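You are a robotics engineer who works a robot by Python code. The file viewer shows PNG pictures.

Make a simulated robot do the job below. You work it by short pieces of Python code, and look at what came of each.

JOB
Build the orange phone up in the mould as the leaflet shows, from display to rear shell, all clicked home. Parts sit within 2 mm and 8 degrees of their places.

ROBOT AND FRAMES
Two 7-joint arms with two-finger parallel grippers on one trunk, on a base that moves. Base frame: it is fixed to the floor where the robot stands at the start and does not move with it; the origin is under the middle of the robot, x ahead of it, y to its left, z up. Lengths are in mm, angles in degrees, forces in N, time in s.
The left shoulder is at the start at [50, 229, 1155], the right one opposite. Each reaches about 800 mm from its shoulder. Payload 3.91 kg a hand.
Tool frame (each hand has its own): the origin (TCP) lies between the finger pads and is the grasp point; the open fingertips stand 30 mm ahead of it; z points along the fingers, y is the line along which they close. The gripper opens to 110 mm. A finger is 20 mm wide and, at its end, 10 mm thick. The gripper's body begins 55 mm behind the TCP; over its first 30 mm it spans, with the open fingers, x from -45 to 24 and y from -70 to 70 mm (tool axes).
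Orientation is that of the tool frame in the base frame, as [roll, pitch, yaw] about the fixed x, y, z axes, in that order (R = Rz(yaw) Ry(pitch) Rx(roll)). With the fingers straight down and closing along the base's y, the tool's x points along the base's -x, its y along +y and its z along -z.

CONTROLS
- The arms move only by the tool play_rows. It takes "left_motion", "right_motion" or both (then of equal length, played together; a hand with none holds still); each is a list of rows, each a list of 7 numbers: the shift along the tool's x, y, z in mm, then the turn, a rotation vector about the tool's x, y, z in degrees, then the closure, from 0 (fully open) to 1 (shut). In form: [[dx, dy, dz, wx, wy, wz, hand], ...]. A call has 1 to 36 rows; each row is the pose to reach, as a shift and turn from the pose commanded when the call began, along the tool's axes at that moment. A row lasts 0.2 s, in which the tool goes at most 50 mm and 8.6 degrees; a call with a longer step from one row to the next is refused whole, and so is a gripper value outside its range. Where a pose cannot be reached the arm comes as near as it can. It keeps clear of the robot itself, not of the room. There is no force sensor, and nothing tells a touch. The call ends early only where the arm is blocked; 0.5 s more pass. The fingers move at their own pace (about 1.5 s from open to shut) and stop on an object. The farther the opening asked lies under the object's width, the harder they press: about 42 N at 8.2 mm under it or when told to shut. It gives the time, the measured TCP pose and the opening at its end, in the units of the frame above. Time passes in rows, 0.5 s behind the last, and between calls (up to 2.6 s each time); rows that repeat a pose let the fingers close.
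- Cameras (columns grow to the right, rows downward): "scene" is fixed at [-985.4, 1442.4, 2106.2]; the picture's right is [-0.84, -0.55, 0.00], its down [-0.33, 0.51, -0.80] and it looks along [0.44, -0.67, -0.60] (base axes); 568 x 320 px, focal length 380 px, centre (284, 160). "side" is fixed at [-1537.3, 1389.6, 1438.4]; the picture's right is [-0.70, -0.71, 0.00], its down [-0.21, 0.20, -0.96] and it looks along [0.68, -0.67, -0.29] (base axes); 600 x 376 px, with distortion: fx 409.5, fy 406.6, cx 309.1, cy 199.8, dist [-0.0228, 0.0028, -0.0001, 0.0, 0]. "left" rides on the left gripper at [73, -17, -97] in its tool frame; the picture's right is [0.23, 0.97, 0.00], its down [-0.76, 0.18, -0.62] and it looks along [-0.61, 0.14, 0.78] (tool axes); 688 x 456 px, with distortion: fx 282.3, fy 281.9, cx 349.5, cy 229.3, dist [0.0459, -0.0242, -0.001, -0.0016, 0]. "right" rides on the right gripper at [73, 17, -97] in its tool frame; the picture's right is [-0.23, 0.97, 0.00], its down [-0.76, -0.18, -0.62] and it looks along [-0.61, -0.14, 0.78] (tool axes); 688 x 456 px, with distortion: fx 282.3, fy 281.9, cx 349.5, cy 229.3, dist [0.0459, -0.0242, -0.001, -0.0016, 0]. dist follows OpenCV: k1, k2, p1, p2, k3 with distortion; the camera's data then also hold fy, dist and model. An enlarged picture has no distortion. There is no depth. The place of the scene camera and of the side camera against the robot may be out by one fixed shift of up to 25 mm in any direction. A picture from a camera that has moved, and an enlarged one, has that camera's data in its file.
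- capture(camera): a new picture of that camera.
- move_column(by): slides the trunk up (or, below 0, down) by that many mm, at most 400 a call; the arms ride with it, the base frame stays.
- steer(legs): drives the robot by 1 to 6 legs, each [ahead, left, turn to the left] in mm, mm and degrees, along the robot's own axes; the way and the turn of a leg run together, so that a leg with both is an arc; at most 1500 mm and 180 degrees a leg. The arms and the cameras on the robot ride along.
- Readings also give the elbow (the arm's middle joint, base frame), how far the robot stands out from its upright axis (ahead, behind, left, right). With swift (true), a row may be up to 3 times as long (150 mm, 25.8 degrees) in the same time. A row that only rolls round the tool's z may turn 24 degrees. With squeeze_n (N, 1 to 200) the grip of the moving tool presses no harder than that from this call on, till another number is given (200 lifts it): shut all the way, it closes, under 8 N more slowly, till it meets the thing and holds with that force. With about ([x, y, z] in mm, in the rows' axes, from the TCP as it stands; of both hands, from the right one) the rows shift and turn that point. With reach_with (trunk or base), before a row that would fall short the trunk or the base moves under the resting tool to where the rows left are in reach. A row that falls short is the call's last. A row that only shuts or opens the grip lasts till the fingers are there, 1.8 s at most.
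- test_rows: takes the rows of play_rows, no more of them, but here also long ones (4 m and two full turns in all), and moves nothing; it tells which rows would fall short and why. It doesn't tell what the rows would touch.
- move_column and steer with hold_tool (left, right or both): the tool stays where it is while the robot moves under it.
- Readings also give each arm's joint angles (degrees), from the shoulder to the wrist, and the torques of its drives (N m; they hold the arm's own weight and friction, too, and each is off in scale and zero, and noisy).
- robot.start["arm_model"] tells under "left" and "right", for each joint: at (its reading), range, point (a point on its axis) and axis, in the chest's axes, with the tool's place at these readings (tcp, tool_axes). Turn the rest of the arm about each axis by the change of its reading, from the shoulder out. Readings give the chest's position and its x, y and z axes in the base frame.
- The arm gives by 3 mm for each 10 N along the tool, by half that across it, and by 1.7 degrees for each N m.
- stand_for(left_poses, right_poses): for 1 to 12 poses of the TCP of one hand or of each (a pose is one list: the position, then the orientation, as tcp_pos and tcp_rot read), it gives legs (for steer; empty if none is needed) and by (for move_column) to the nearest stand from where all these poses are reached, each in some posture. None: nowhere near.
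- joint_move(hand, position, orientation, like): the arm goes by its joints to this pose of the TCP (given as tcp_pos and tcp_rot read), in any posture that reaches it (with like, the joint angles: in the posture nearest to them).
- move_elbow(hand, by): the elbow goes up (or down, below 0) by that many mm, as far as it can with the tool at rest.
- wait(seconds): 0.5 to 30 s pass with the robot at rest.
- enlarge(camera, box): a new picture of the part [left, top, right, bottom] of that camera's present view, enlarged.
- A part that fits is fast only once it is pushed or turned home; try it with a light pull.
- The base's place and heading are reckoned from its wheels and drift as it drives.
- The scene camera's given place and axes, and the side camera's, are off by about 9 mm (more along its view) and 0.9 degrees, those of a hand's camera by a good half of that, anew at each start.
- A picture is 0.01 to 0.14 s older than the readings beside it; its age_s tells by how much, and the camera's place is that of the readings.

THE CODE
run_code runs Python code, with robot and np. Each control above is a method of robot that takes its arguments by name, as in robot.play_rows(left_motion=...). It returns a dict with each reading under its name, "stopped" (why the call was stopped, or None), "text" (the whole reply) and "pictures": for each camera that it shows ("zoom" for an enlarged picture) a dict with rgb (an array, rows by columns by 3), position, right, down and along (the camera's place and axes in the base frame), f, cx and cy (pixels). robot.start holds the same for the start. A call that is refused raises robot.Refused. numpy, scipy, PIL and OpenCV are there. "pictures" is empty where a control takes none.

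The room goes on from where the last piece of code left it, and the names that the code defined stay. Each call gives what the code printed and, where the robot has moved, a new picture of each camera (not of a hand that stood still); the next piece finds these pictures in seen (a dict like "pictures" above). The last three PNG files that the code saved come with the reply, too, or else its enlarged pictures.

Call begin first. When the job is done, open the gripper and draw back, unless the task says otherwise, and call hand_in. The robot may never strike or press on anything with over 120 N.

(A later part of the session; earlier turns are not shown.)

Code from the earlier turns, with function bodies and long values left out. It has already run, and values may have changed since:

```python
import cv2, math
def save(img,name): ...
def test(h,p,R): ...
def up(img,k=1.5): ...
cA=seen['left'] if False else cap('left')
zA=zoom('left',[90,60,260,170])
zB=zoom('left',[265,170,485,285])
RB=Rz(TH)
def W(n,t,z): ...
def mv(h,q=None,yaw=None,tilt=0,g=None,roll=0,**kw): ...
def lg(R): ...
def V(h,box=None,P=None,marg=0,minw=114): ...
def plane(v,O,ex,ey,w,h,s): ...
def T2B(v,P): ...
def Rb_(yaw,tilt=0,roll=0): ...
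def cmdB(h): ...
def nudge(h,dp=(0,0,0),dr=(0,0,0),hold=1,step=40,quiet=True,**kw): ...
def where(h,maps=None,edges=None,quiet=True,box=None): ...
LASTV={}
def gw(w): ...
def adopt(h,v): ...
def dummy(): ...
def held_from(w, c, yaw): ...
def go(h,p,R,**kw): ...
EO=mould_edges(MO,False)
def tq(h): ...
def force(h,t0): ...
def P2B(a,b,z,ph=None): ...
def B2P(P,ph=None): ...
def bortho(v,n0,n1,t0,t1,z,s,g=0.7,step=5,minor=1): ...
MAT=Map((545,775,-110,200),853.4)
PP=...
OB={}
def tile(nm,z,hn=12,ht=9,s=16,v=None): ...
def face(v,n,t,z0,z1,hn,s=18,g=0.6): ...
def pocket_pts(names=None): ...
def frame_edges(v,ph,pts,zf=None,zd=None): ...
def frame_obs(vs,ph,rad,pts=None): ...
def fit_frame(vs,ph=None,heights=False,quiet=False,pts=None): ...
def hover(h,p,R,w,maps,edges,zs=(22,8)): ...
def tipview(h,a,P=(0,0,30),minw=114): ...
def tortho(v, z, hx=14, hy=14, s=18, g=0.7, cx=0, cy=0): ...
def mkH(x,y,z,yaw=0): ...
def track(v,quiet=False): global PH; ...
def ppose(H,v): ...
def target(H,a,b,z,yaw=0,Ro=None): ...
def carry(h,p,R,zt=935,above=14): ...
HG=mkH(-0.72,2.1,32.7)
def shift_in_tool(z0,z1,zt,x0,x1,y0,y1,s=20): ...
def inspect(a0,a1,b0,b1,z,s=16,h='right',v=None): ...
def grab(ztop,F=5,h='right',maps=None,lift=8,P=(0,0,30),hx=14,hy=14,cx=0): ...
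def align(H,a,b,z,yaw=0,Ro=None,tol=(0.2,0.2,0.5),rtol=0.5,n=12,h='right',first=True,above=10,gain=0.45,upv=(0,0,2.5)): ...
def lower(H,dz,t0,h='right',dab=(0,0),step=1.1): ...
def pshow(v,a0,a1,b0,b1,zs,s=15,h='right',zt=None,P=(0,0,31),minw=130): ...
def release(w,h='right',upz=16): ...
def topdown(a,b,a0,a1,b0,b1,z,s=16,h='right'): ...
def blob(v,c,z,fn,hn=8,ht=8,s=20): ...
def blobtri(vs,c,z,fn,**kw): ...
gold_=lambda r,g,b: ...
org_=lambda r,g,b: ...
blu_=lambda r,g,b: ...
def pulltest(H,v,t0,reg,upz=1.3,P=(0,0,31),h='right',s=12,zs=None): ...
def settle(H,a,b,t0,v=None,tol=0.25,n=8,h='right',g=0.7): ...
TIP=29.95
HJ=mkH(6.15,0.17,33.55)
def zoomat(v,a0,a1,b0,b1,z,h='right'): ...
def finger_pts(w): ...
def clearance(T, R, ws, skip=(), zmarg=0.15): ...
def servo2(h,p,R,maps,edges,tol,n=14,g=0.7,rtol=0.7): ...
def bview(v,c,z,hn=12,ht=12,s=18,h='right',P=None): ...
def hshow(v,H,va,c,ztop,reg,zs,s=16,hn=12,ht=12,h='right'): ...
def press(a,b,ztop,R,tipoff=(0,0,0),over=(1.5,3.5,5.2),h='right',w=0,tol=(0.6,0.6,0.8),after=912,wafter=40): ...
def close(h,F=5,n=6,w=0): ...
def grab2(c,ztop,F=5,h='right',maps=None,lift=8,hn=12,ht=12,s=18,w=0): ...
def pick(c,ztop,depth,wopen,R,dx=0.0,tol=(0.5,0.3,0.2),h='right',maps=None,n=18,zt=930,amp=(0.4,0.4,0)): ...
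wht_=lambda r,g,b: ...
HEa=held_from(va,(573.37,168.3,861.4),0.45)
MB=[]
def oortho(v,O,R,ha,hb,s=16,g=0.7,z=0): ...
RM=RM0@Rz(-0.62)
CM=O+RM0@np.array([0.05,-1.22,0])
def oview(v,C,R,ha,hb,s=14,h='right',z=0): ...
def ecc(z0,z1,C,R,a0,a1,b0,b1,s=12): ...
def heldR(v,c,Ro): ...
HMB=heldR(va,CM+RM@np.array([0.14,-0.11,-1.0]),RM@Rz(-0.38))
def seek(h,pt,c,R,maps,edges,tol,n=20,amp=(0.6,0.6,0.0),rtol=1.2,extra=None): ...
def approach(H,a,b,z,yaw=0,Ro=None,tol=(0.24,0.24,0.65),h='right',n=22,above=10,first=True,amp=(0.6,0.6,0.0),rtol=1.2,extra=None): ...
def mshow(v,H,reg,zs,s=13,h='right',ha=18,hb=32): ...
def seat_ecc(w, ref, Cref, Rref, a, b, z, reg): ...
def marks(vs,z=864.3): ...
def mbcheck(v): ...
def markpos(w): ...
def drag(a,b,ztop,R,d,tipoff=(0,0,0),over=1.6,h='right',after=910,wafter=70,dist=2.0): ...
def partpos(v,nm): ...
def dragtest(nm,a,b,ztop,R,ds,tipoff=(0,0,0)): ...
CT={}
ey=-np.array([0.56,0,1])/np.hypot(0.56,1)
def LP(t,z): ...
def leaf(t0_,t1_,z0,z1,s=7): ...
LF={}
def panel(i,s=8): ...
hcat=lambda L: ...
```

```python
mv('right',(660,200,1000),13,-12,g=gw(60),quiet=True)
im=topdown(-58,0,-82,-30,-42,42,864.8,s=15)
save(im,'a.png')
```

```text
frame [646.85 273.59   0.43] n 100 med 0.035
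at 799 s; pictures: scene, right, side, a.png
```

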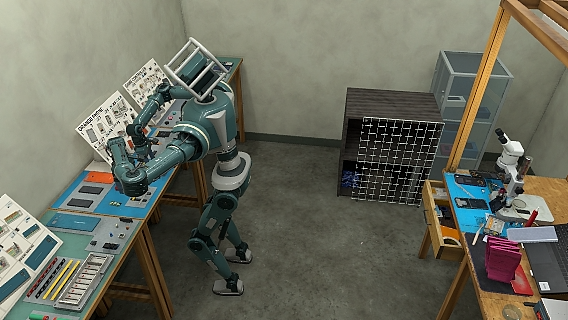

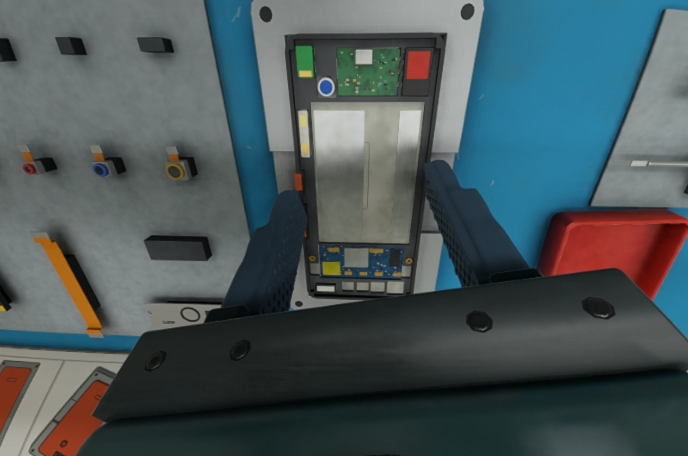

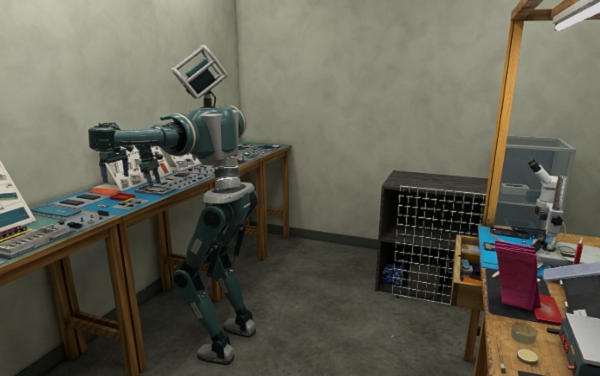

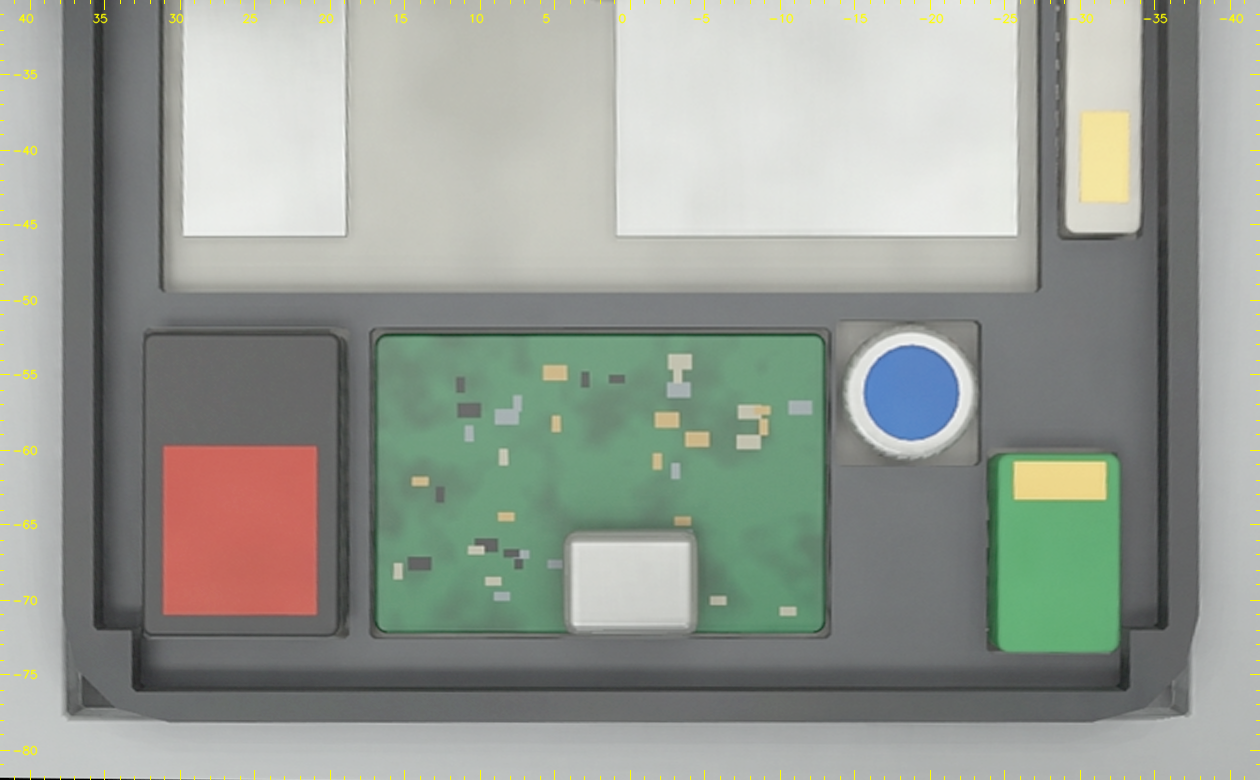

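```python
def gpos(v):
    w=zoomat(v,-74,-50,-14,18,864.3); out=[]
    for a,b in ((-54.8,5.0),(-58.0,-2.4)):
        r_=blob(w,P2B(a,b,0)[:2],864.32,lambda r,g,b:r>0.5*(r.max()+np.median(r)),hn=1.0,ht=1.4,s=30); out.append(B2P(r_[0])[:2])
    return np.array(out).ravel()
v=where('right',[MAT],EO); track(v); print('start',gpos(v))
R0_=Rb_(0.43,0)
for d in ((0,1),(0,-1)):
    d=np.array(d,float); v=drag(-63.5-0.8*d[0],0-0.8*d[1],867.5,R0_,d,wafter=50,dist=2.0,over=1.5); print(d,gpos(v))
dummy()
```

```text
frame [646.85 273.59   0.43] n 99 med 0.035
start [-54.83   4.98 -58.    -2.48]
  dragged [-62.59  -0.94 867.73] F [-0.43 -2.85  4.83]
  frame [646.91 274.23   0.43] n 76 med 0.033
[0. 1.] [-54.25   4.91 -57.43  -2.55]
  dragged [-63.21  -0.07 867.74] F [-0.27  2.76  3.73]
  frame [647.05 273.47   0.47] n 77 med 0.049
[ 0. -1.] [-54.26   4.9  -57.43  -2.55]
at 817 s; pictures: scene, right, side
```

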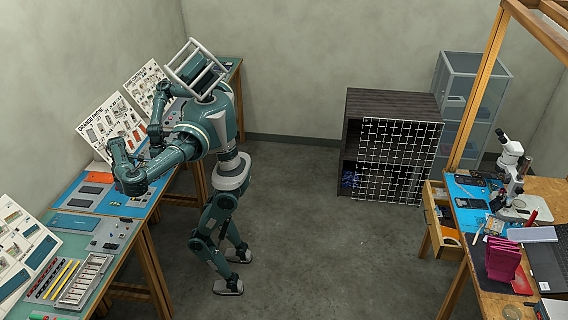

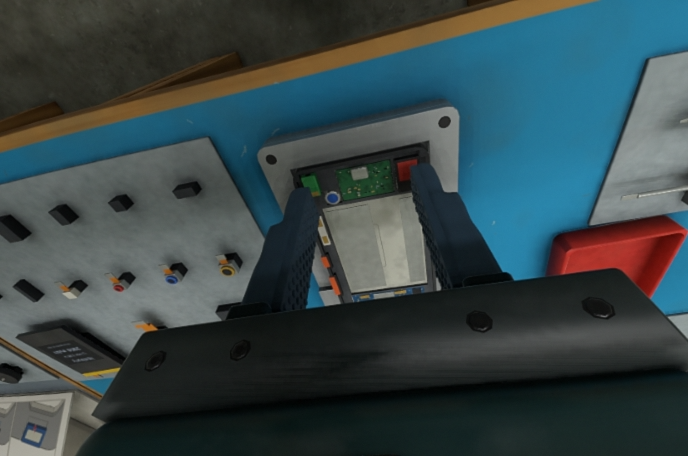

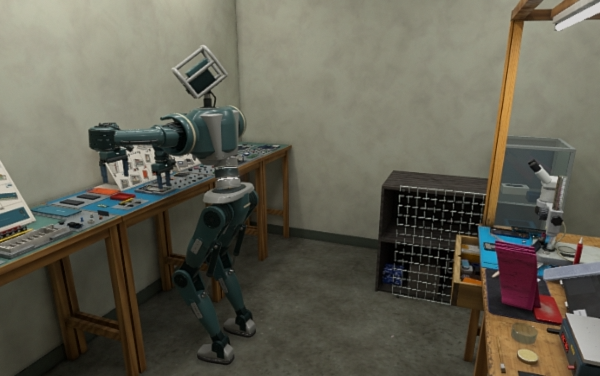

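```python
def mbpos():
    topdown(52,0,28,82,-42,42,864.8,s=4); return markpos(zoomat(LASTV['right'],32,66,-35,35,864.3))
print(mbpos())
pt=np.array([0,0,TIP]); c=P2B(48.4,-1.5,865.3+1.5); p=c-R0_@pt
go('right',p+[0,0,12],R0_,g=1.0,hold=5,quiet=True,squeeze_n=10)
v=where('right',[MAT],EO); adopt('right',v); go('right',p,R0_,step=3,hold=1,quiet=True)
v,ok,i=seek('right',pt,c,R0_,[MAT],EO,np.array((0.6,0.6,0.8)),8,(0.3,0.3,0)); t0=tq('right')
def st(tag): 
    v=where('right',[MAT],EO); print(tag,B2P(T2B(v,pt)),'F',force('right',t0)); return v
nudge('right',(0,0,-1.5-7.5),step=1.2); st('pressed')
for k_ in range(4):
    nudge('right',(0.6,-0.6,0),step=0.3); st('drag')
nudge('right',(0,0,10),step=5); nudge('right',(0,0,30),step=8)
print(mbpos()); dummy()
```

```text
frame [646.81 273.5    0.42] n 50 med 0.046
[ 49.52  11.99  43.81 -24.01]
pressed [ 49.19  -1.71 865.01] F [-1.82 -3.31 15.7 ]
drag [ 49.18  -1.71 865.03] F [-1.79 -1.65 15.45]
drag [ 49.32  -1.7  865.01] F [-3.36 -1.78 14.86]
drag [ 49.56  -1.74 865.03] F [-3.17 -0.09 14.51]
drag [ 49.75  -1.83 865.01] F [-3.3   1.85 14.28]
  frame [647.39 273.49   0.4 ] n 50 med 0.041
[ 49.99  11.29  44.43 -24.67]
at 833 s; pictures: scene, right, side
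```

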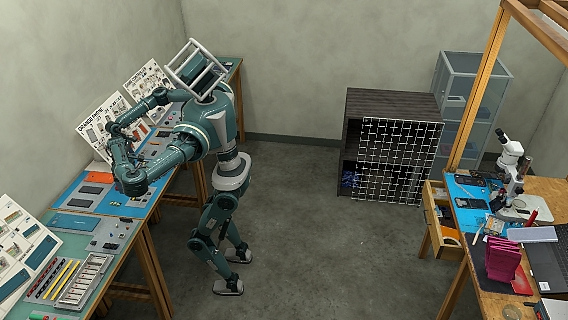

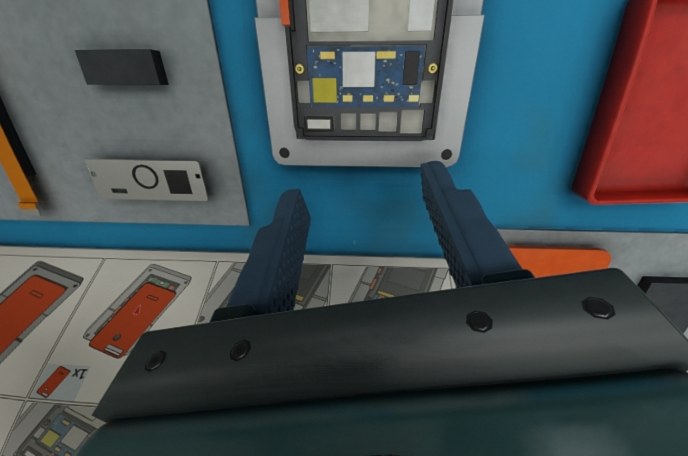

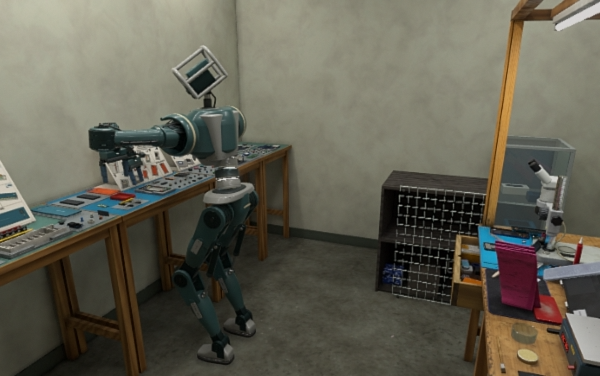

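```python
print(type(MB), len(MB) if hasattr(MB,'__len__') else '')
print('CM',CM,'RM',lg(RM)); print(PP)
print('HG',HG[0],lg(HG[1]),'HMB',HMB[0])
ims=[OB['grn']['rgb']]
for m_ in (MB.values() if isinstance(MB,dict) else MB):
    if isinstance(m_,dict): ims.append(m_['rgb']); print(m_['pos'])
ims=[cv2.resize(x,(688,452))[::-1,::-1] for x in ims]
while len(ims)%2: ims.append(ims[0]*0)
save(np.vstack([np.hstack(ims[i:i+2]) for i in range(0,len(ims),2)]),'a.png')
```

```text
<class 'list'> 4
CM [690.05 120.82 861.06] RM [13.95  0.16 -0.61]
{'ant': (579, -80), 'spk': (576.5, 35.5), 'jack': (574, 81), 'mot': (574, 123), 'ear': (573, 165), 'grn': (601.5, 123.5), 'gold': (633, 165), 'blue': (633, 120), 'red': (633, 78), 'white': (633, 34), 'vol': (633, -10), 'pwr': (633, -48), 'fp': (633, -90)}
HG [-0.72  2.1  32.7 ] [  -0. -180.   -0.] HMB [-5.82  0.14 29.87]
[ 677.84  122.48 1025.04]
[532.15 111.71 990.41]
[ 667.75  243.94 1012.74]
[ 629.46   34.67 1023.6 ]
at 833 s; pictures: a.png
```

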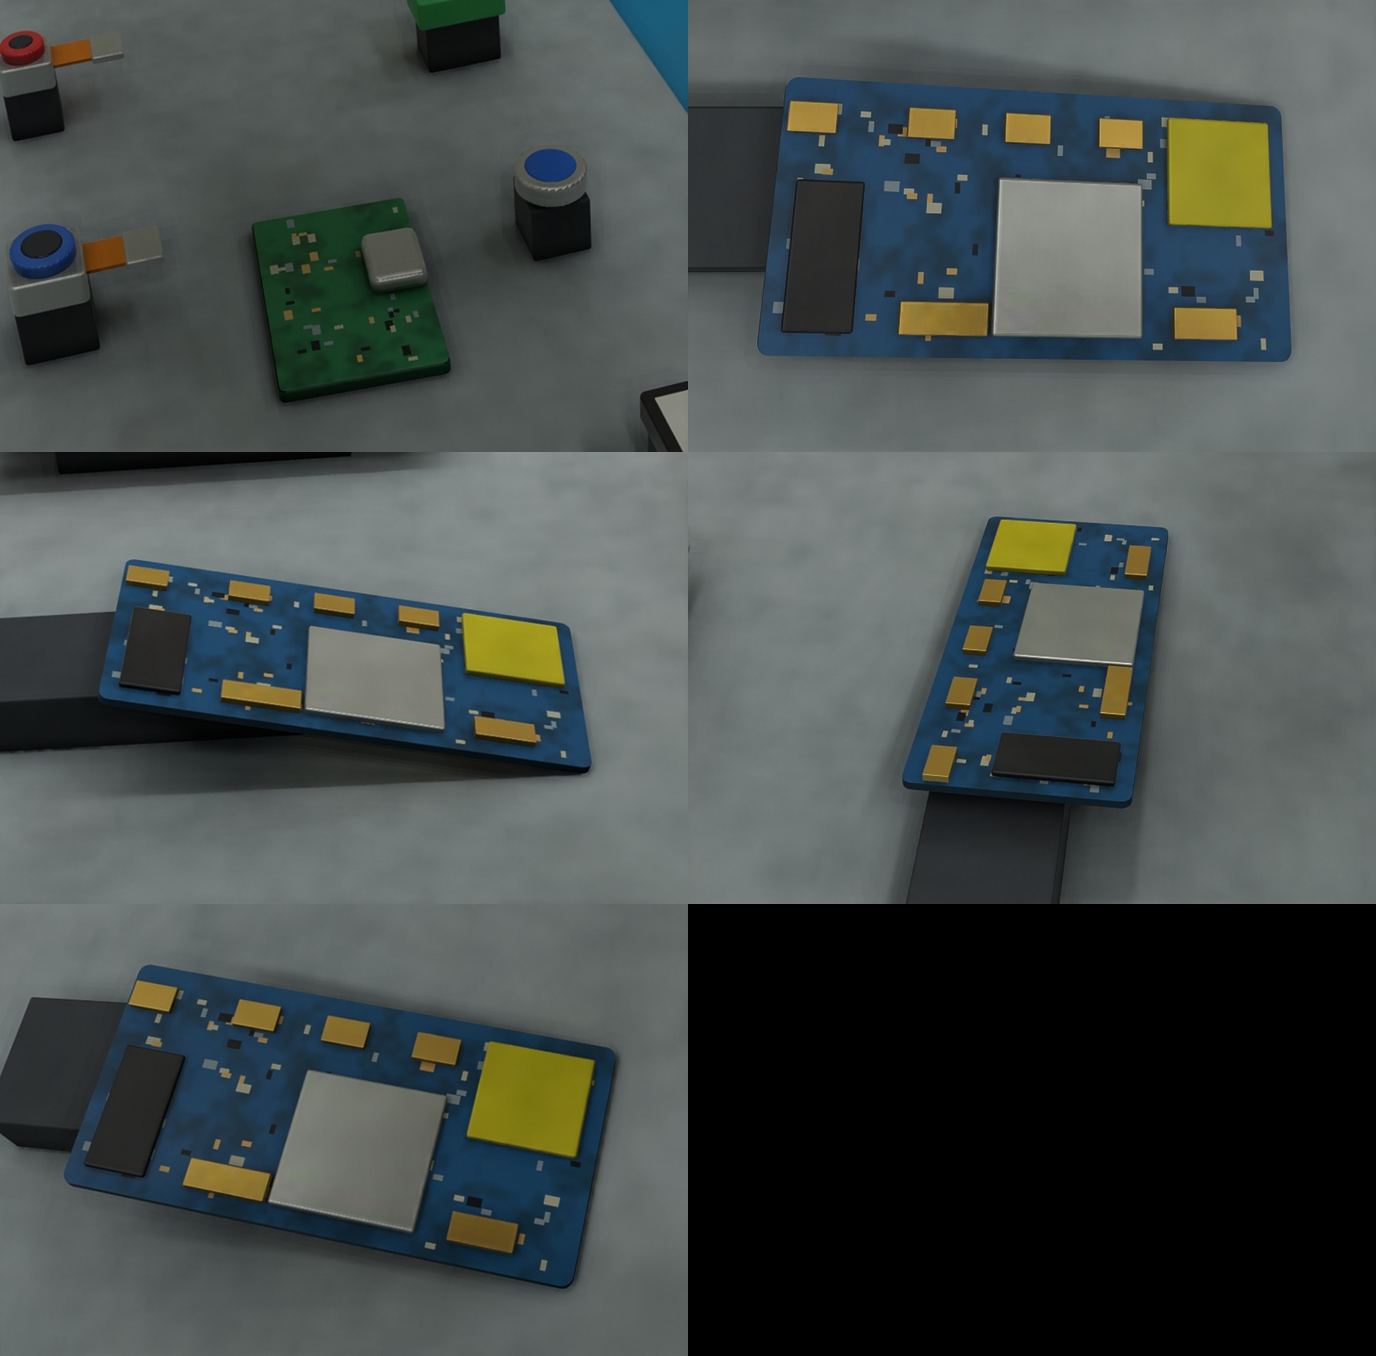

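```python
c=P2B(48.75,-1.5,865.3+1.5); p=c-R0_@pt
go('right',p+[0,0,12],R0_,g=1.0,hold=5,quiet=True,squeeze_n=10)
v=where('right',[MAT],EO); adopt('right',v); go('right',p,R0_,step=3,hold=1,quiet=True)
v,ok,i=seek('right',pt,c,R0_,[MAT],EO,np.array((0.6,0.6,0.8)),8,(0.3,0.3,0)); t0=tq('right')
tot=0
for dz_ in (7,4,3,2.5,2.5,2):
    r=nudge('right',(0,0,-dz_),step=1.2,hold=2); tot+=dz_; st('over %.1f'%(tot-1.5))
    if r['stopped'] or force('right',t0)[2]>43: print(r['stopped']); break
nudge('right',(0,0,tot+1),step=3); nudge('right',(0,0,30),step=8)
print(mbpos()); dummy()
```

```text
over 5.5 [ 48.76  -1.49 865.08] F [-1.34 -2.37  9.94]
over 9.5 [ 48.77  -1.47 864.98] F [-3.01 -4.23 19.09]
over 12.5 [ 48.8   -1.45 864.91] F [-3.39 -5.56 25.  ]
over 15.0 [ 48.81  -1.42 864.88] F [-4.33 -6.54 29.2 ]
over 17.5 [ 48.83  -1.39 864.81] F [-4.77 -7.48 34.21]
over 19.5 [ 48.83  -1.37 864.77] F [-5.46 -8.76 39.17]
  frame [647.44 273.55   0.41] n 50 med 0.024
[ 50.    11.36  44.43 -24.59]
at 850 s; pictures: scene, side
```

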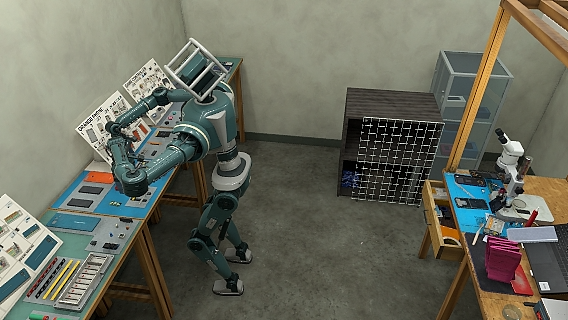

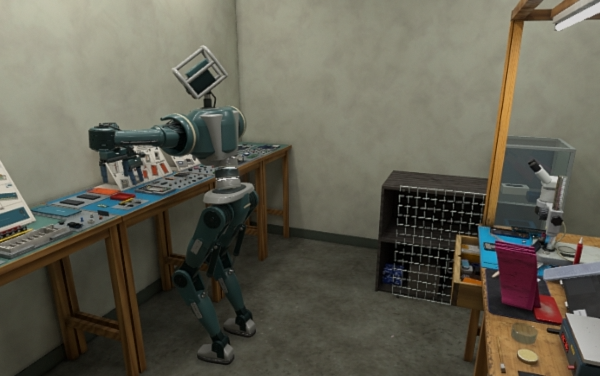

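```python
c=P2B(48.75,-1.5,865.3+1.5); p=c-R0_@pt
go('right',p+[0,0,12],R0_,g=1.0,hold=5,quiet=True,squeeze_n=10)
v=where('right',[MAT],EO); adopt('right',v); go('right',p,R0_,step=3,hold=1,quiet=True); t0=tq('right')
nudge('right',(0,0,-3.2),step=1.2); v=st('touch'); q0=T2B(v,pt)
for k_ in range(8):
    nudge('right',(-0.25,0.25,0),step=0.3); v=st('drag'); d=T2B(v,pt)-q0
    if np.hypot(d[0],d[1])>0.33: break
nudge('right',(0,0,6),step=5); nudge('right',(0,0,30),step=8)
print(mbpos()); dummy()
```

```text
touch [ 48.72  -1.52 865.28] F [-0.42 -0.45  2.57]
drag [ 48.73  -1.51 865.26] F [-0.12 -0.08  2.21]
drag [ 48.72  -1.49 865.27] F [-0.13 -0.04  2.26]
drag [ 48.71  -0.77 865.26] F [-0.03 -0.69  2.55]
  frame [646.78 274.26   0.38] n 49 med 0.046
[ 49.69  11.4   44.   -24.62]
at 861 s; pictures: scene, side
```

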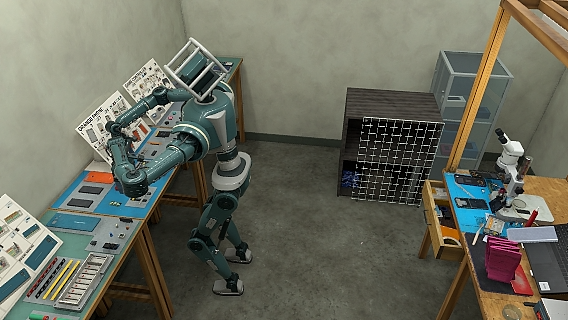

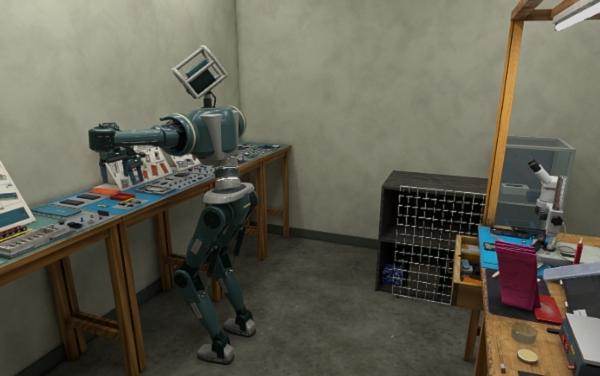

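```python
print(lg(HEa[1]),HEa[0], lg(HJ[1]),HJ[0])
CC={'gold':(635.3,165.6),'blue':(635.6,122.0),'red':(636.0,78.0),'white':(636.3,34.3)}
save(np.hstack([bortho(CT[k],round(CC[k][0])-8,round(CC[k][0])+8,round(CC[k][1])-8,round(CC[k][1])+8,866,21) for k in CC]),'a.png')
save(np.hstack([bortho(OB[k],round(CC[k][0])-8,round(CC[k][0])+8,round(CC[k][1])-8,round(CC[k][1])+8,866,21) for k in CC]),'b.png')
save(np.hstack([bortho(OB[k],round(CC[k][0])-8,round(CC[k][0])+8,round(CC[k][1])-8,round(CC[k][1])+8,868,21) for k in CC]),'c.png')
```

```text
[  -0.06 -179.96   -0.43] [-5.18  0.18 32.76] [  -0. -180.   -0.] [ 6.15  0.17 33.55]
at 861 s; pictures: a.png, b.png, c.png
```

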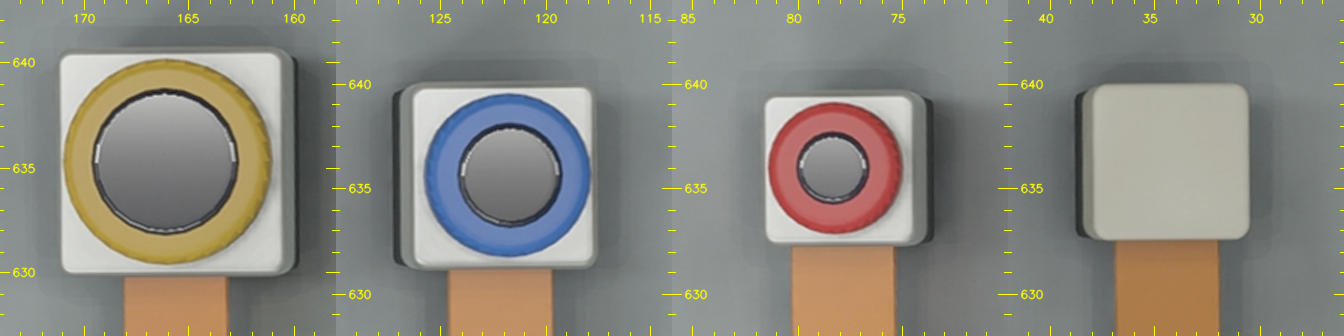

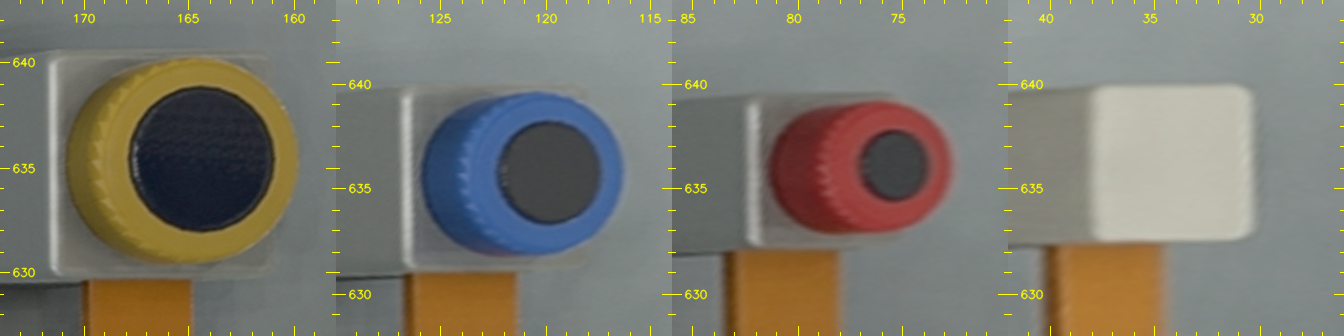

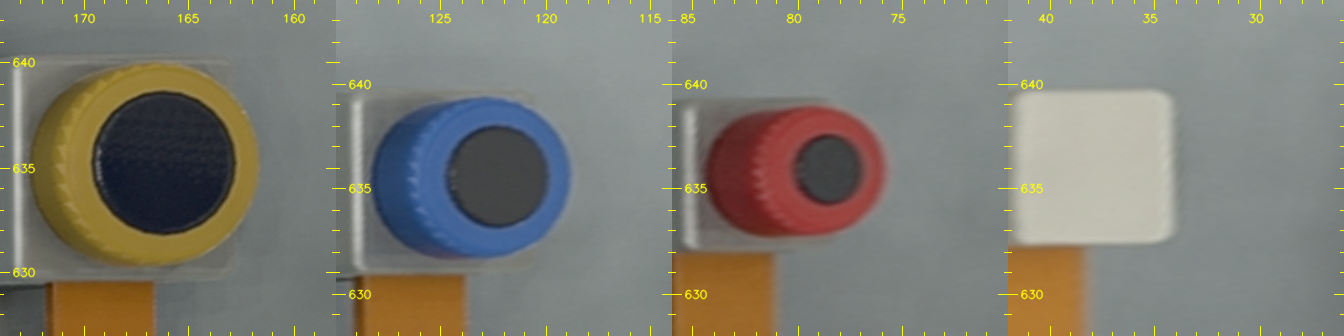

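```python
CC={'gold':(635.27,165.7),'blue':(635.65,122.05),'red':(636.0,77.85),'white':(636.3,34.25)}
Rc_=Rb_(-90+0.45,0); print(Rc_)
mv('right',(690,200,960),0,0,g=gw(16),quiet=True)
print(test('right',W(716,265,900),RB@Rc_))
print(test('right',W(636,30,896),RB@Rc_))
```

```text
[[-0.01  1.    0.  ]
 [ 1.    0.01  0.  ]
 [ 0.    0.   -1.  ]]
every row is in reach
every row is in reach
at 862 s; pictures: scene, right, side
```

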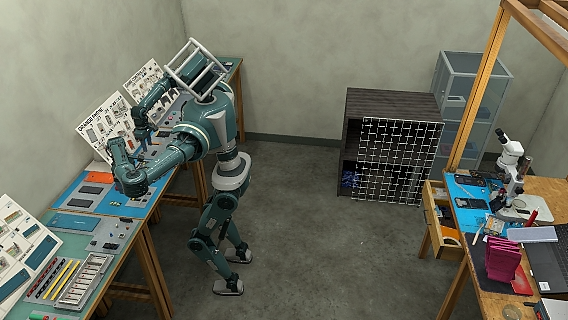

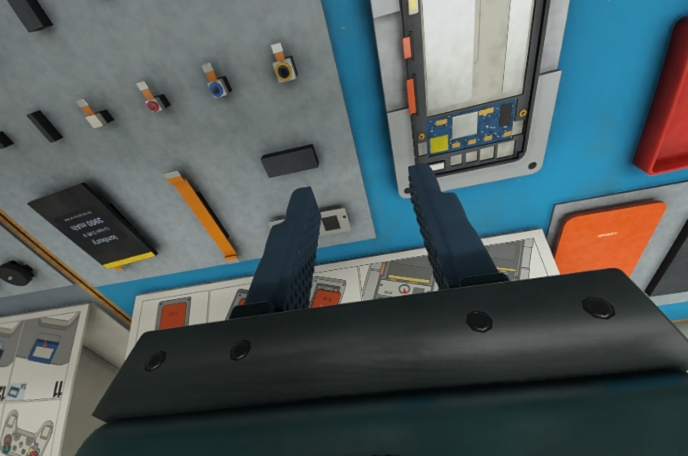

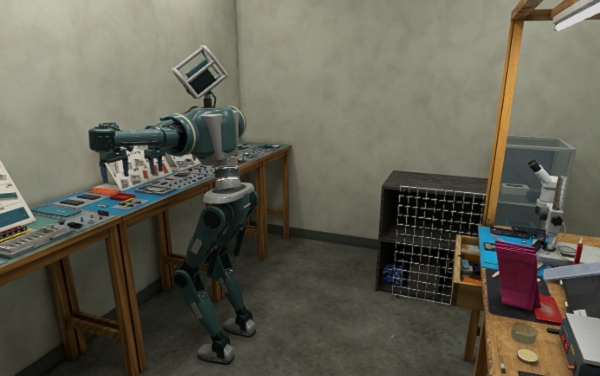

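```python
go('right',(640,60,950),Rc_,g=gw(13),quiet=True)
v=pick(CC['white'],866.0,0.8,13,Rc_,dx=5.5,tol=(0.3,0.6,0.2))
w,im=bview(v,CC['white'],866.0,15,12,22); save(im,'a.png')
```

```text
hover [636.49  29.48 901.65] e [-0.29 -0.73 -0.5 ] [0.11 0.06 0.3 ] w 13.1
  at 6 [636.2   28.99 895.07] e [ 0.23 -0.02  0.12] [ 0.42 -0.47  0.05] depth 0.92
at 874 s; pictures: scene, right, side, a.png
```

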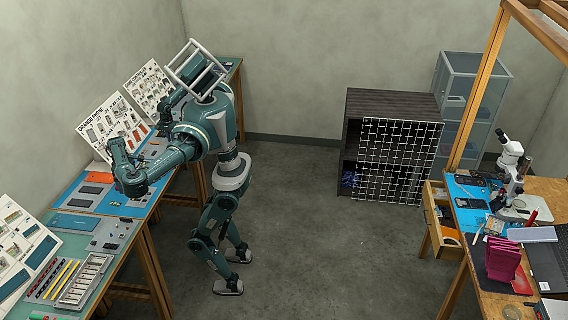

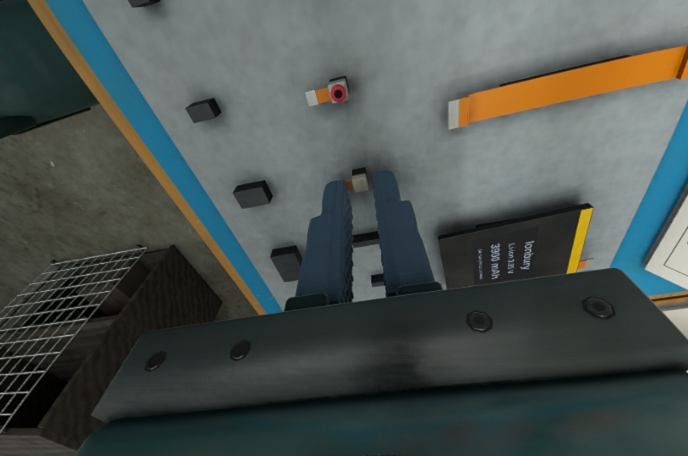

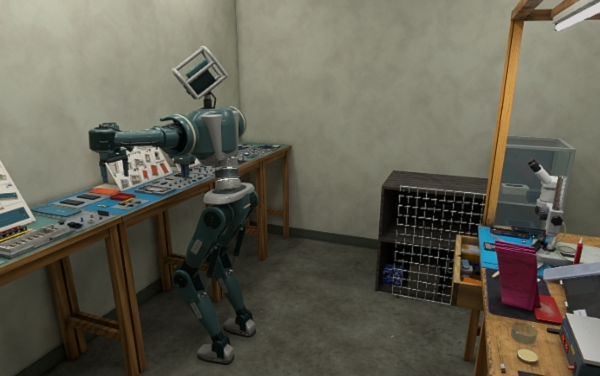

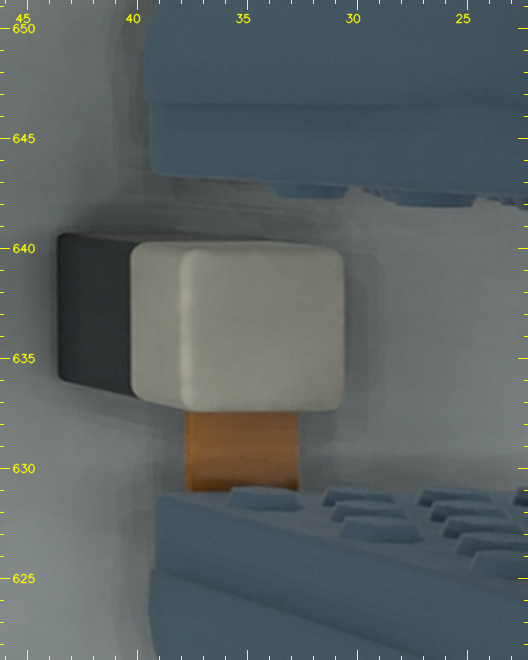

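```python
va,za,zb=grab2(CC['white'],866.0,5,hn=12,ht=12,s=24)
```

```text
closed w 6.2
  closed at [635.94  28.87 895.16] w 6.2
at 877 s; pictures: scene, right, side, a.png
```

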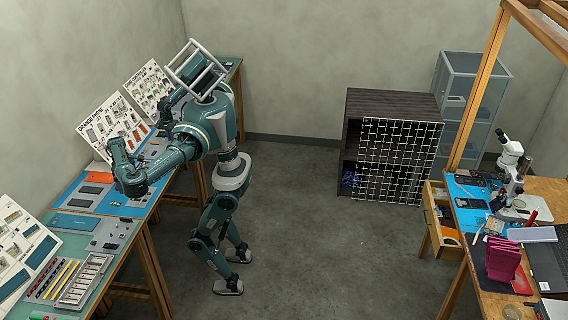

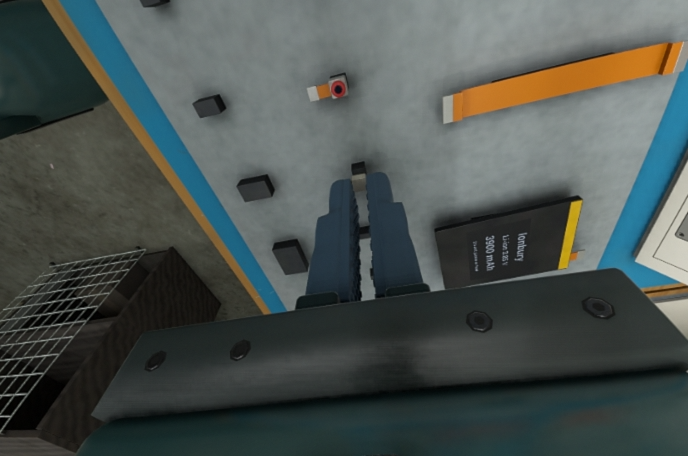

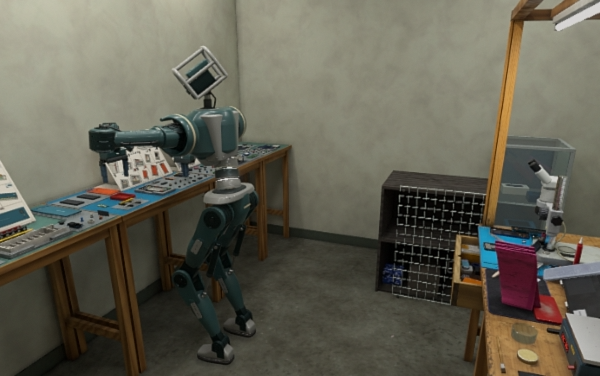

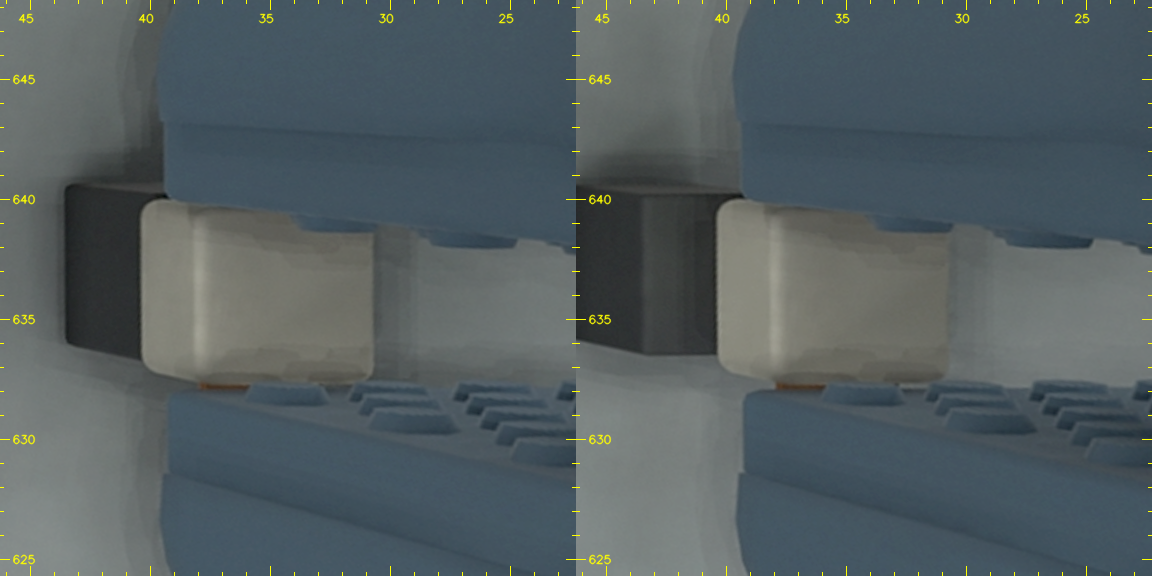

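```python
HW=held_from(va,(636.05,34.4,861.4),0.45); print(HW[0])
v,ok=approach(HW,69.25,-8.5,866.2,tol=(0.22,0.22,0.6))
t0=tq('right')
w=hshow(v,HW,va,(636.05,34.4),866.0,(58,81,-18,4),(865.25,ppose(HW,v)[0][2]+4.6),s=18,ht=11)
```

```text
[ 5.51  0.25 33.76]
  frame [646.92 274.31   0.46] n 109 med 0.057
  aligned 12 [ 69.24  -8.72 865.97] [-0.09  0.23  0.03] PH [646.92 274.31   0.46]
at 889 s; pictures: scene, right, side, a.png
```

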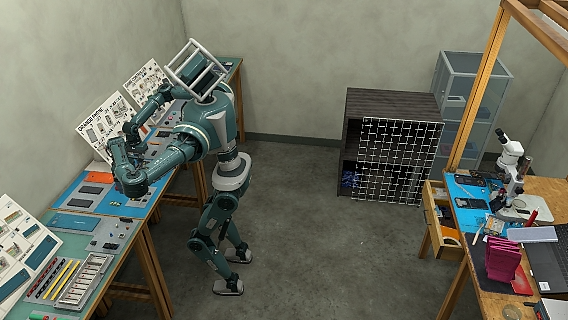

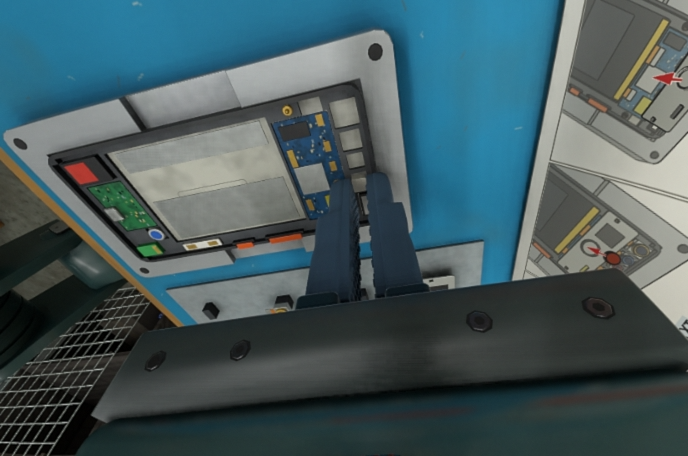

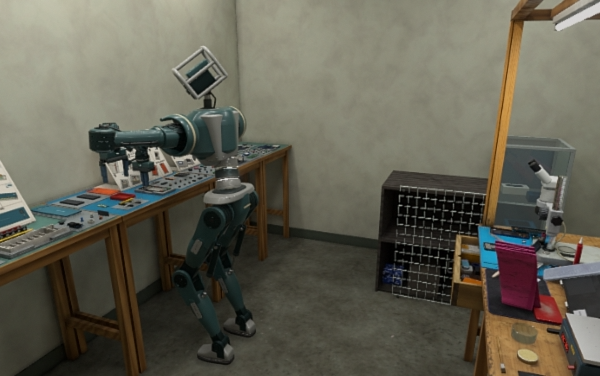

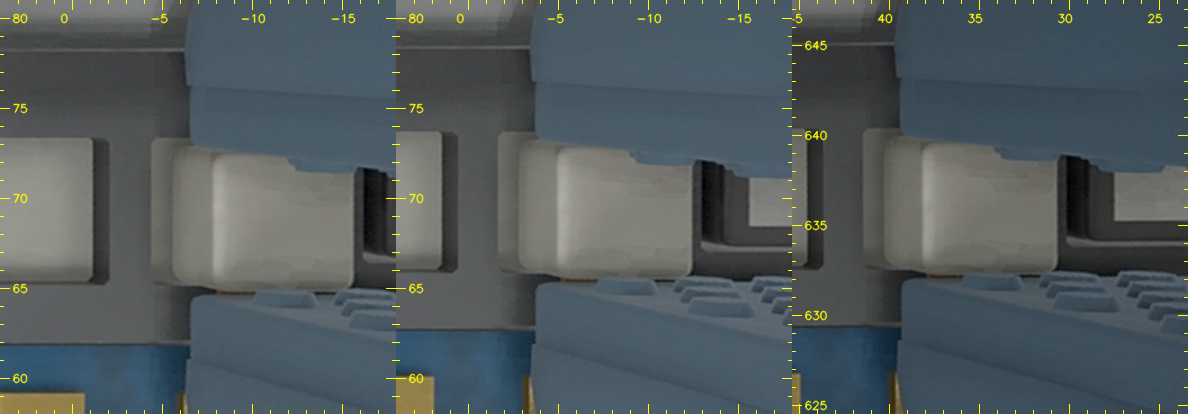

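```python
v=lower(HW,1.4,t0,dab=(0,0.1))
w=hshow(v,HW,va,(636.05,34.4),866.0,(58,81,-18,4),(865.25,ppose(HW,v)[0][2]+4.6),s=18,ht=11)
```

```text
lowered [ 69.28  -8.65 865.11] [-0.08  0.23  0.05] F [ 0.03  0.17 -0.  ]
at 890 s; pictures: scene, side, a.png
```

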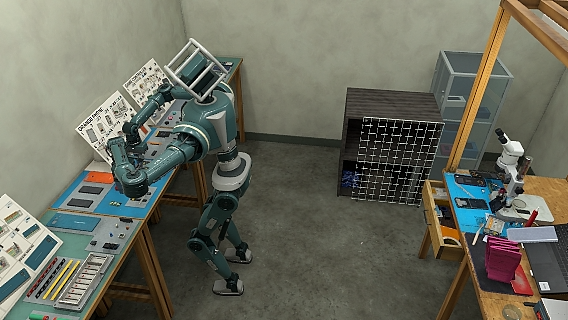

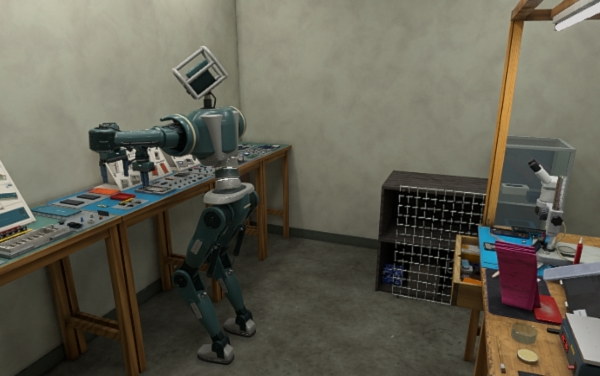

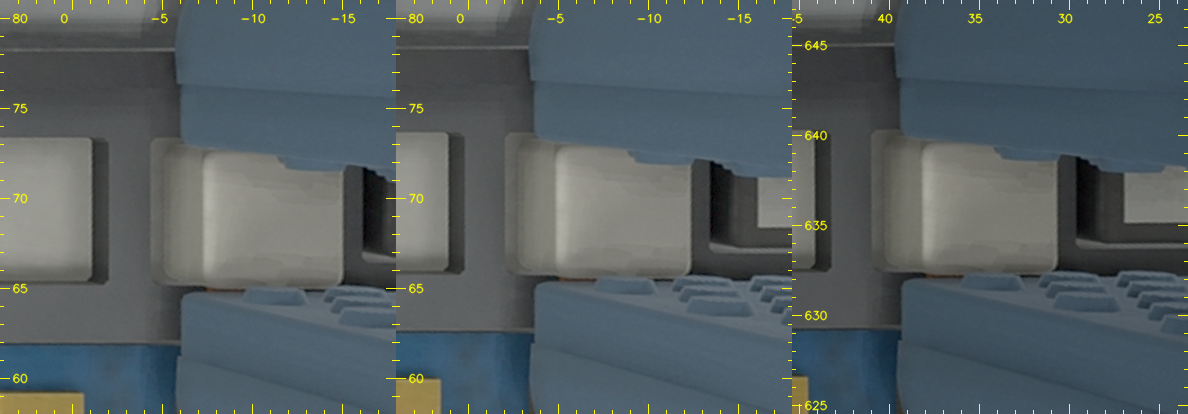

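```python
v=lower(HW,0.7,t0)
w=hshow(v,HW,va,(636.05,34.4),866.0,(58,81,-18,4),(865.25,ppose(HW,v)[0][2]+4.6),s=18,ht=11)
```

```text
lowered [ 69.29  -8.58 864.99] [-0.09  0.16  0.07] F [-0.    0.07  1.91]
at 890 s; pictures: scene, side, a.png
```

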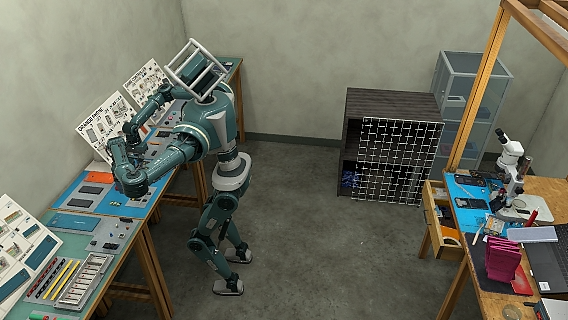

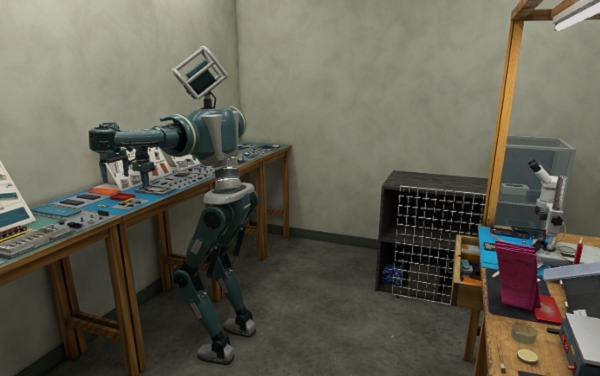

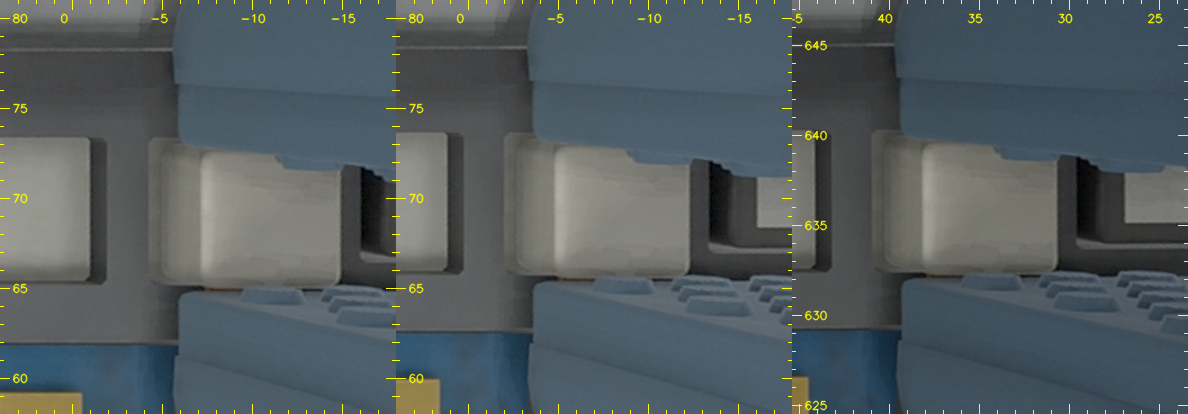

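```python
for k_ in range(4):
    v=lower(HW,0.0,t0,dab=(0,0.2))
    q=ppose(HW,v)[0]
    if q[2]<864.8 or q[1]>-8.38: break
w=hshow(v,HW,va,(636.05,34.4),866.0,(58,81,-18,4),(865.25,ppose(HW,v)[0][2]+4.6),s=18,ht=11)
```

```text
lowered [ 69.29  -8.52 865.04] [-0.11  0.15  0.08] F [ 0.45 -0.04  1.98]
  lowered [ 69.29  -8.64 864.95] [-0.09  0.17  0.05] F [0.4  0.09 2.16]
  lowered [ 69.29  -8.52 865.02] [-0.1   0.15  0.08] F [0.43 0.17 2.08]
  lowered [ 69.3   -8.54 864.88] [-0.18  0.19 -0.02] F [ 0.12 -1.38  2.58]
at 892 s; pictures: scene, side, a.png
```

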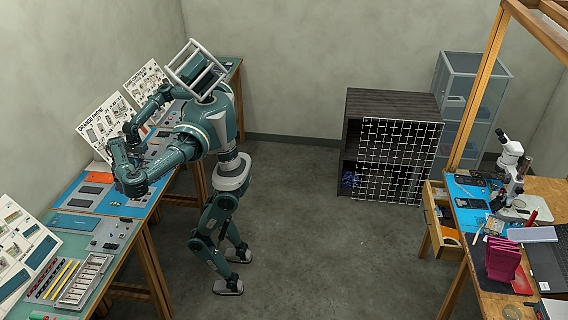

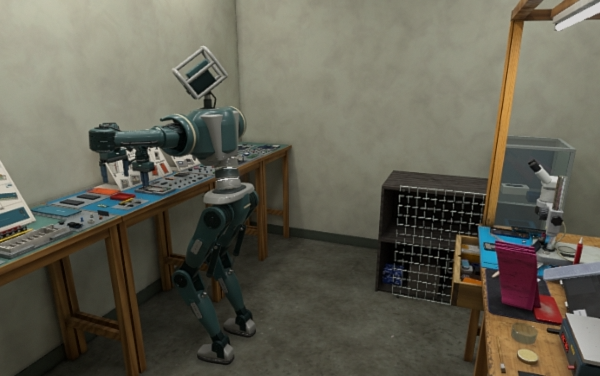

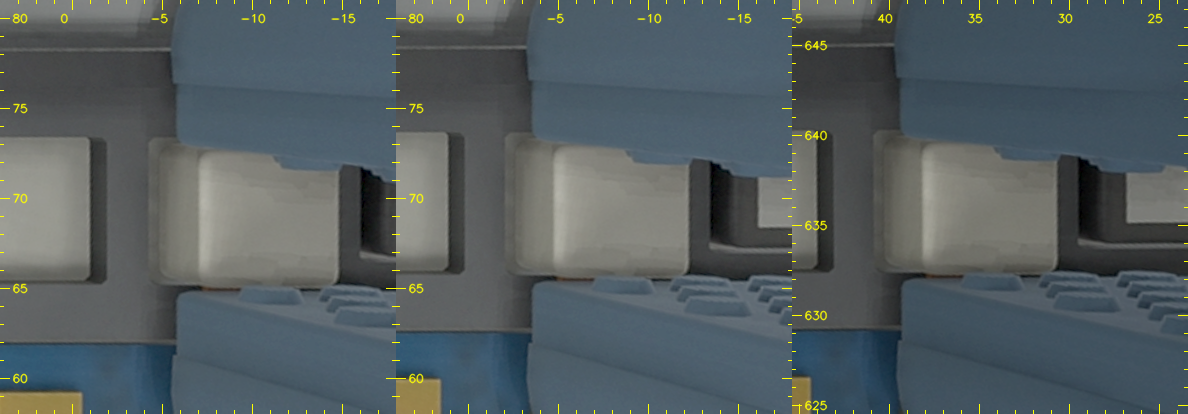

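```python
nudge('right',(0,-0.6,2.0),step=1.1); v=where('right',[MAT],EO); track(v); print(ppose(HW,v)[0])
v,ok=approach(HW,69.25,-8.3,866.0,tol=(0.15,0.12,0.5),first=False,n=30)
t0=tq('right')
v=lower(HW,ppose(HW,v)[0][2]-864.6,t0)
v=lower(HW,0.6,t0)
w=hshow(v,HW,va,(636.05,34.4),866.0,(58,81,-18,4),(865.25,ppose(HW,v)[0][2]+4.6),s=18,ht=11)
```

```text
frame [646.81 274.32   0.49] n 102 med 0.051
[ 69.07  -8.53 865.79]
  aligned 9 [ 69.2   -8.36 866.25] [0.46 0.29 0.06] PH [646.81 274.34   0.5 ]
  lowered [ 69.16  -8.35 865.24] [0.42 0.27 0.01] F [-0.06 -0.19  0.82]
  lowered [ 69.17  -8.32 865.  ] [0.39 0.25 0.01] F [ 0.19 -0.28  1.97]
at 899 s; pictures: scene, side, a.png
```

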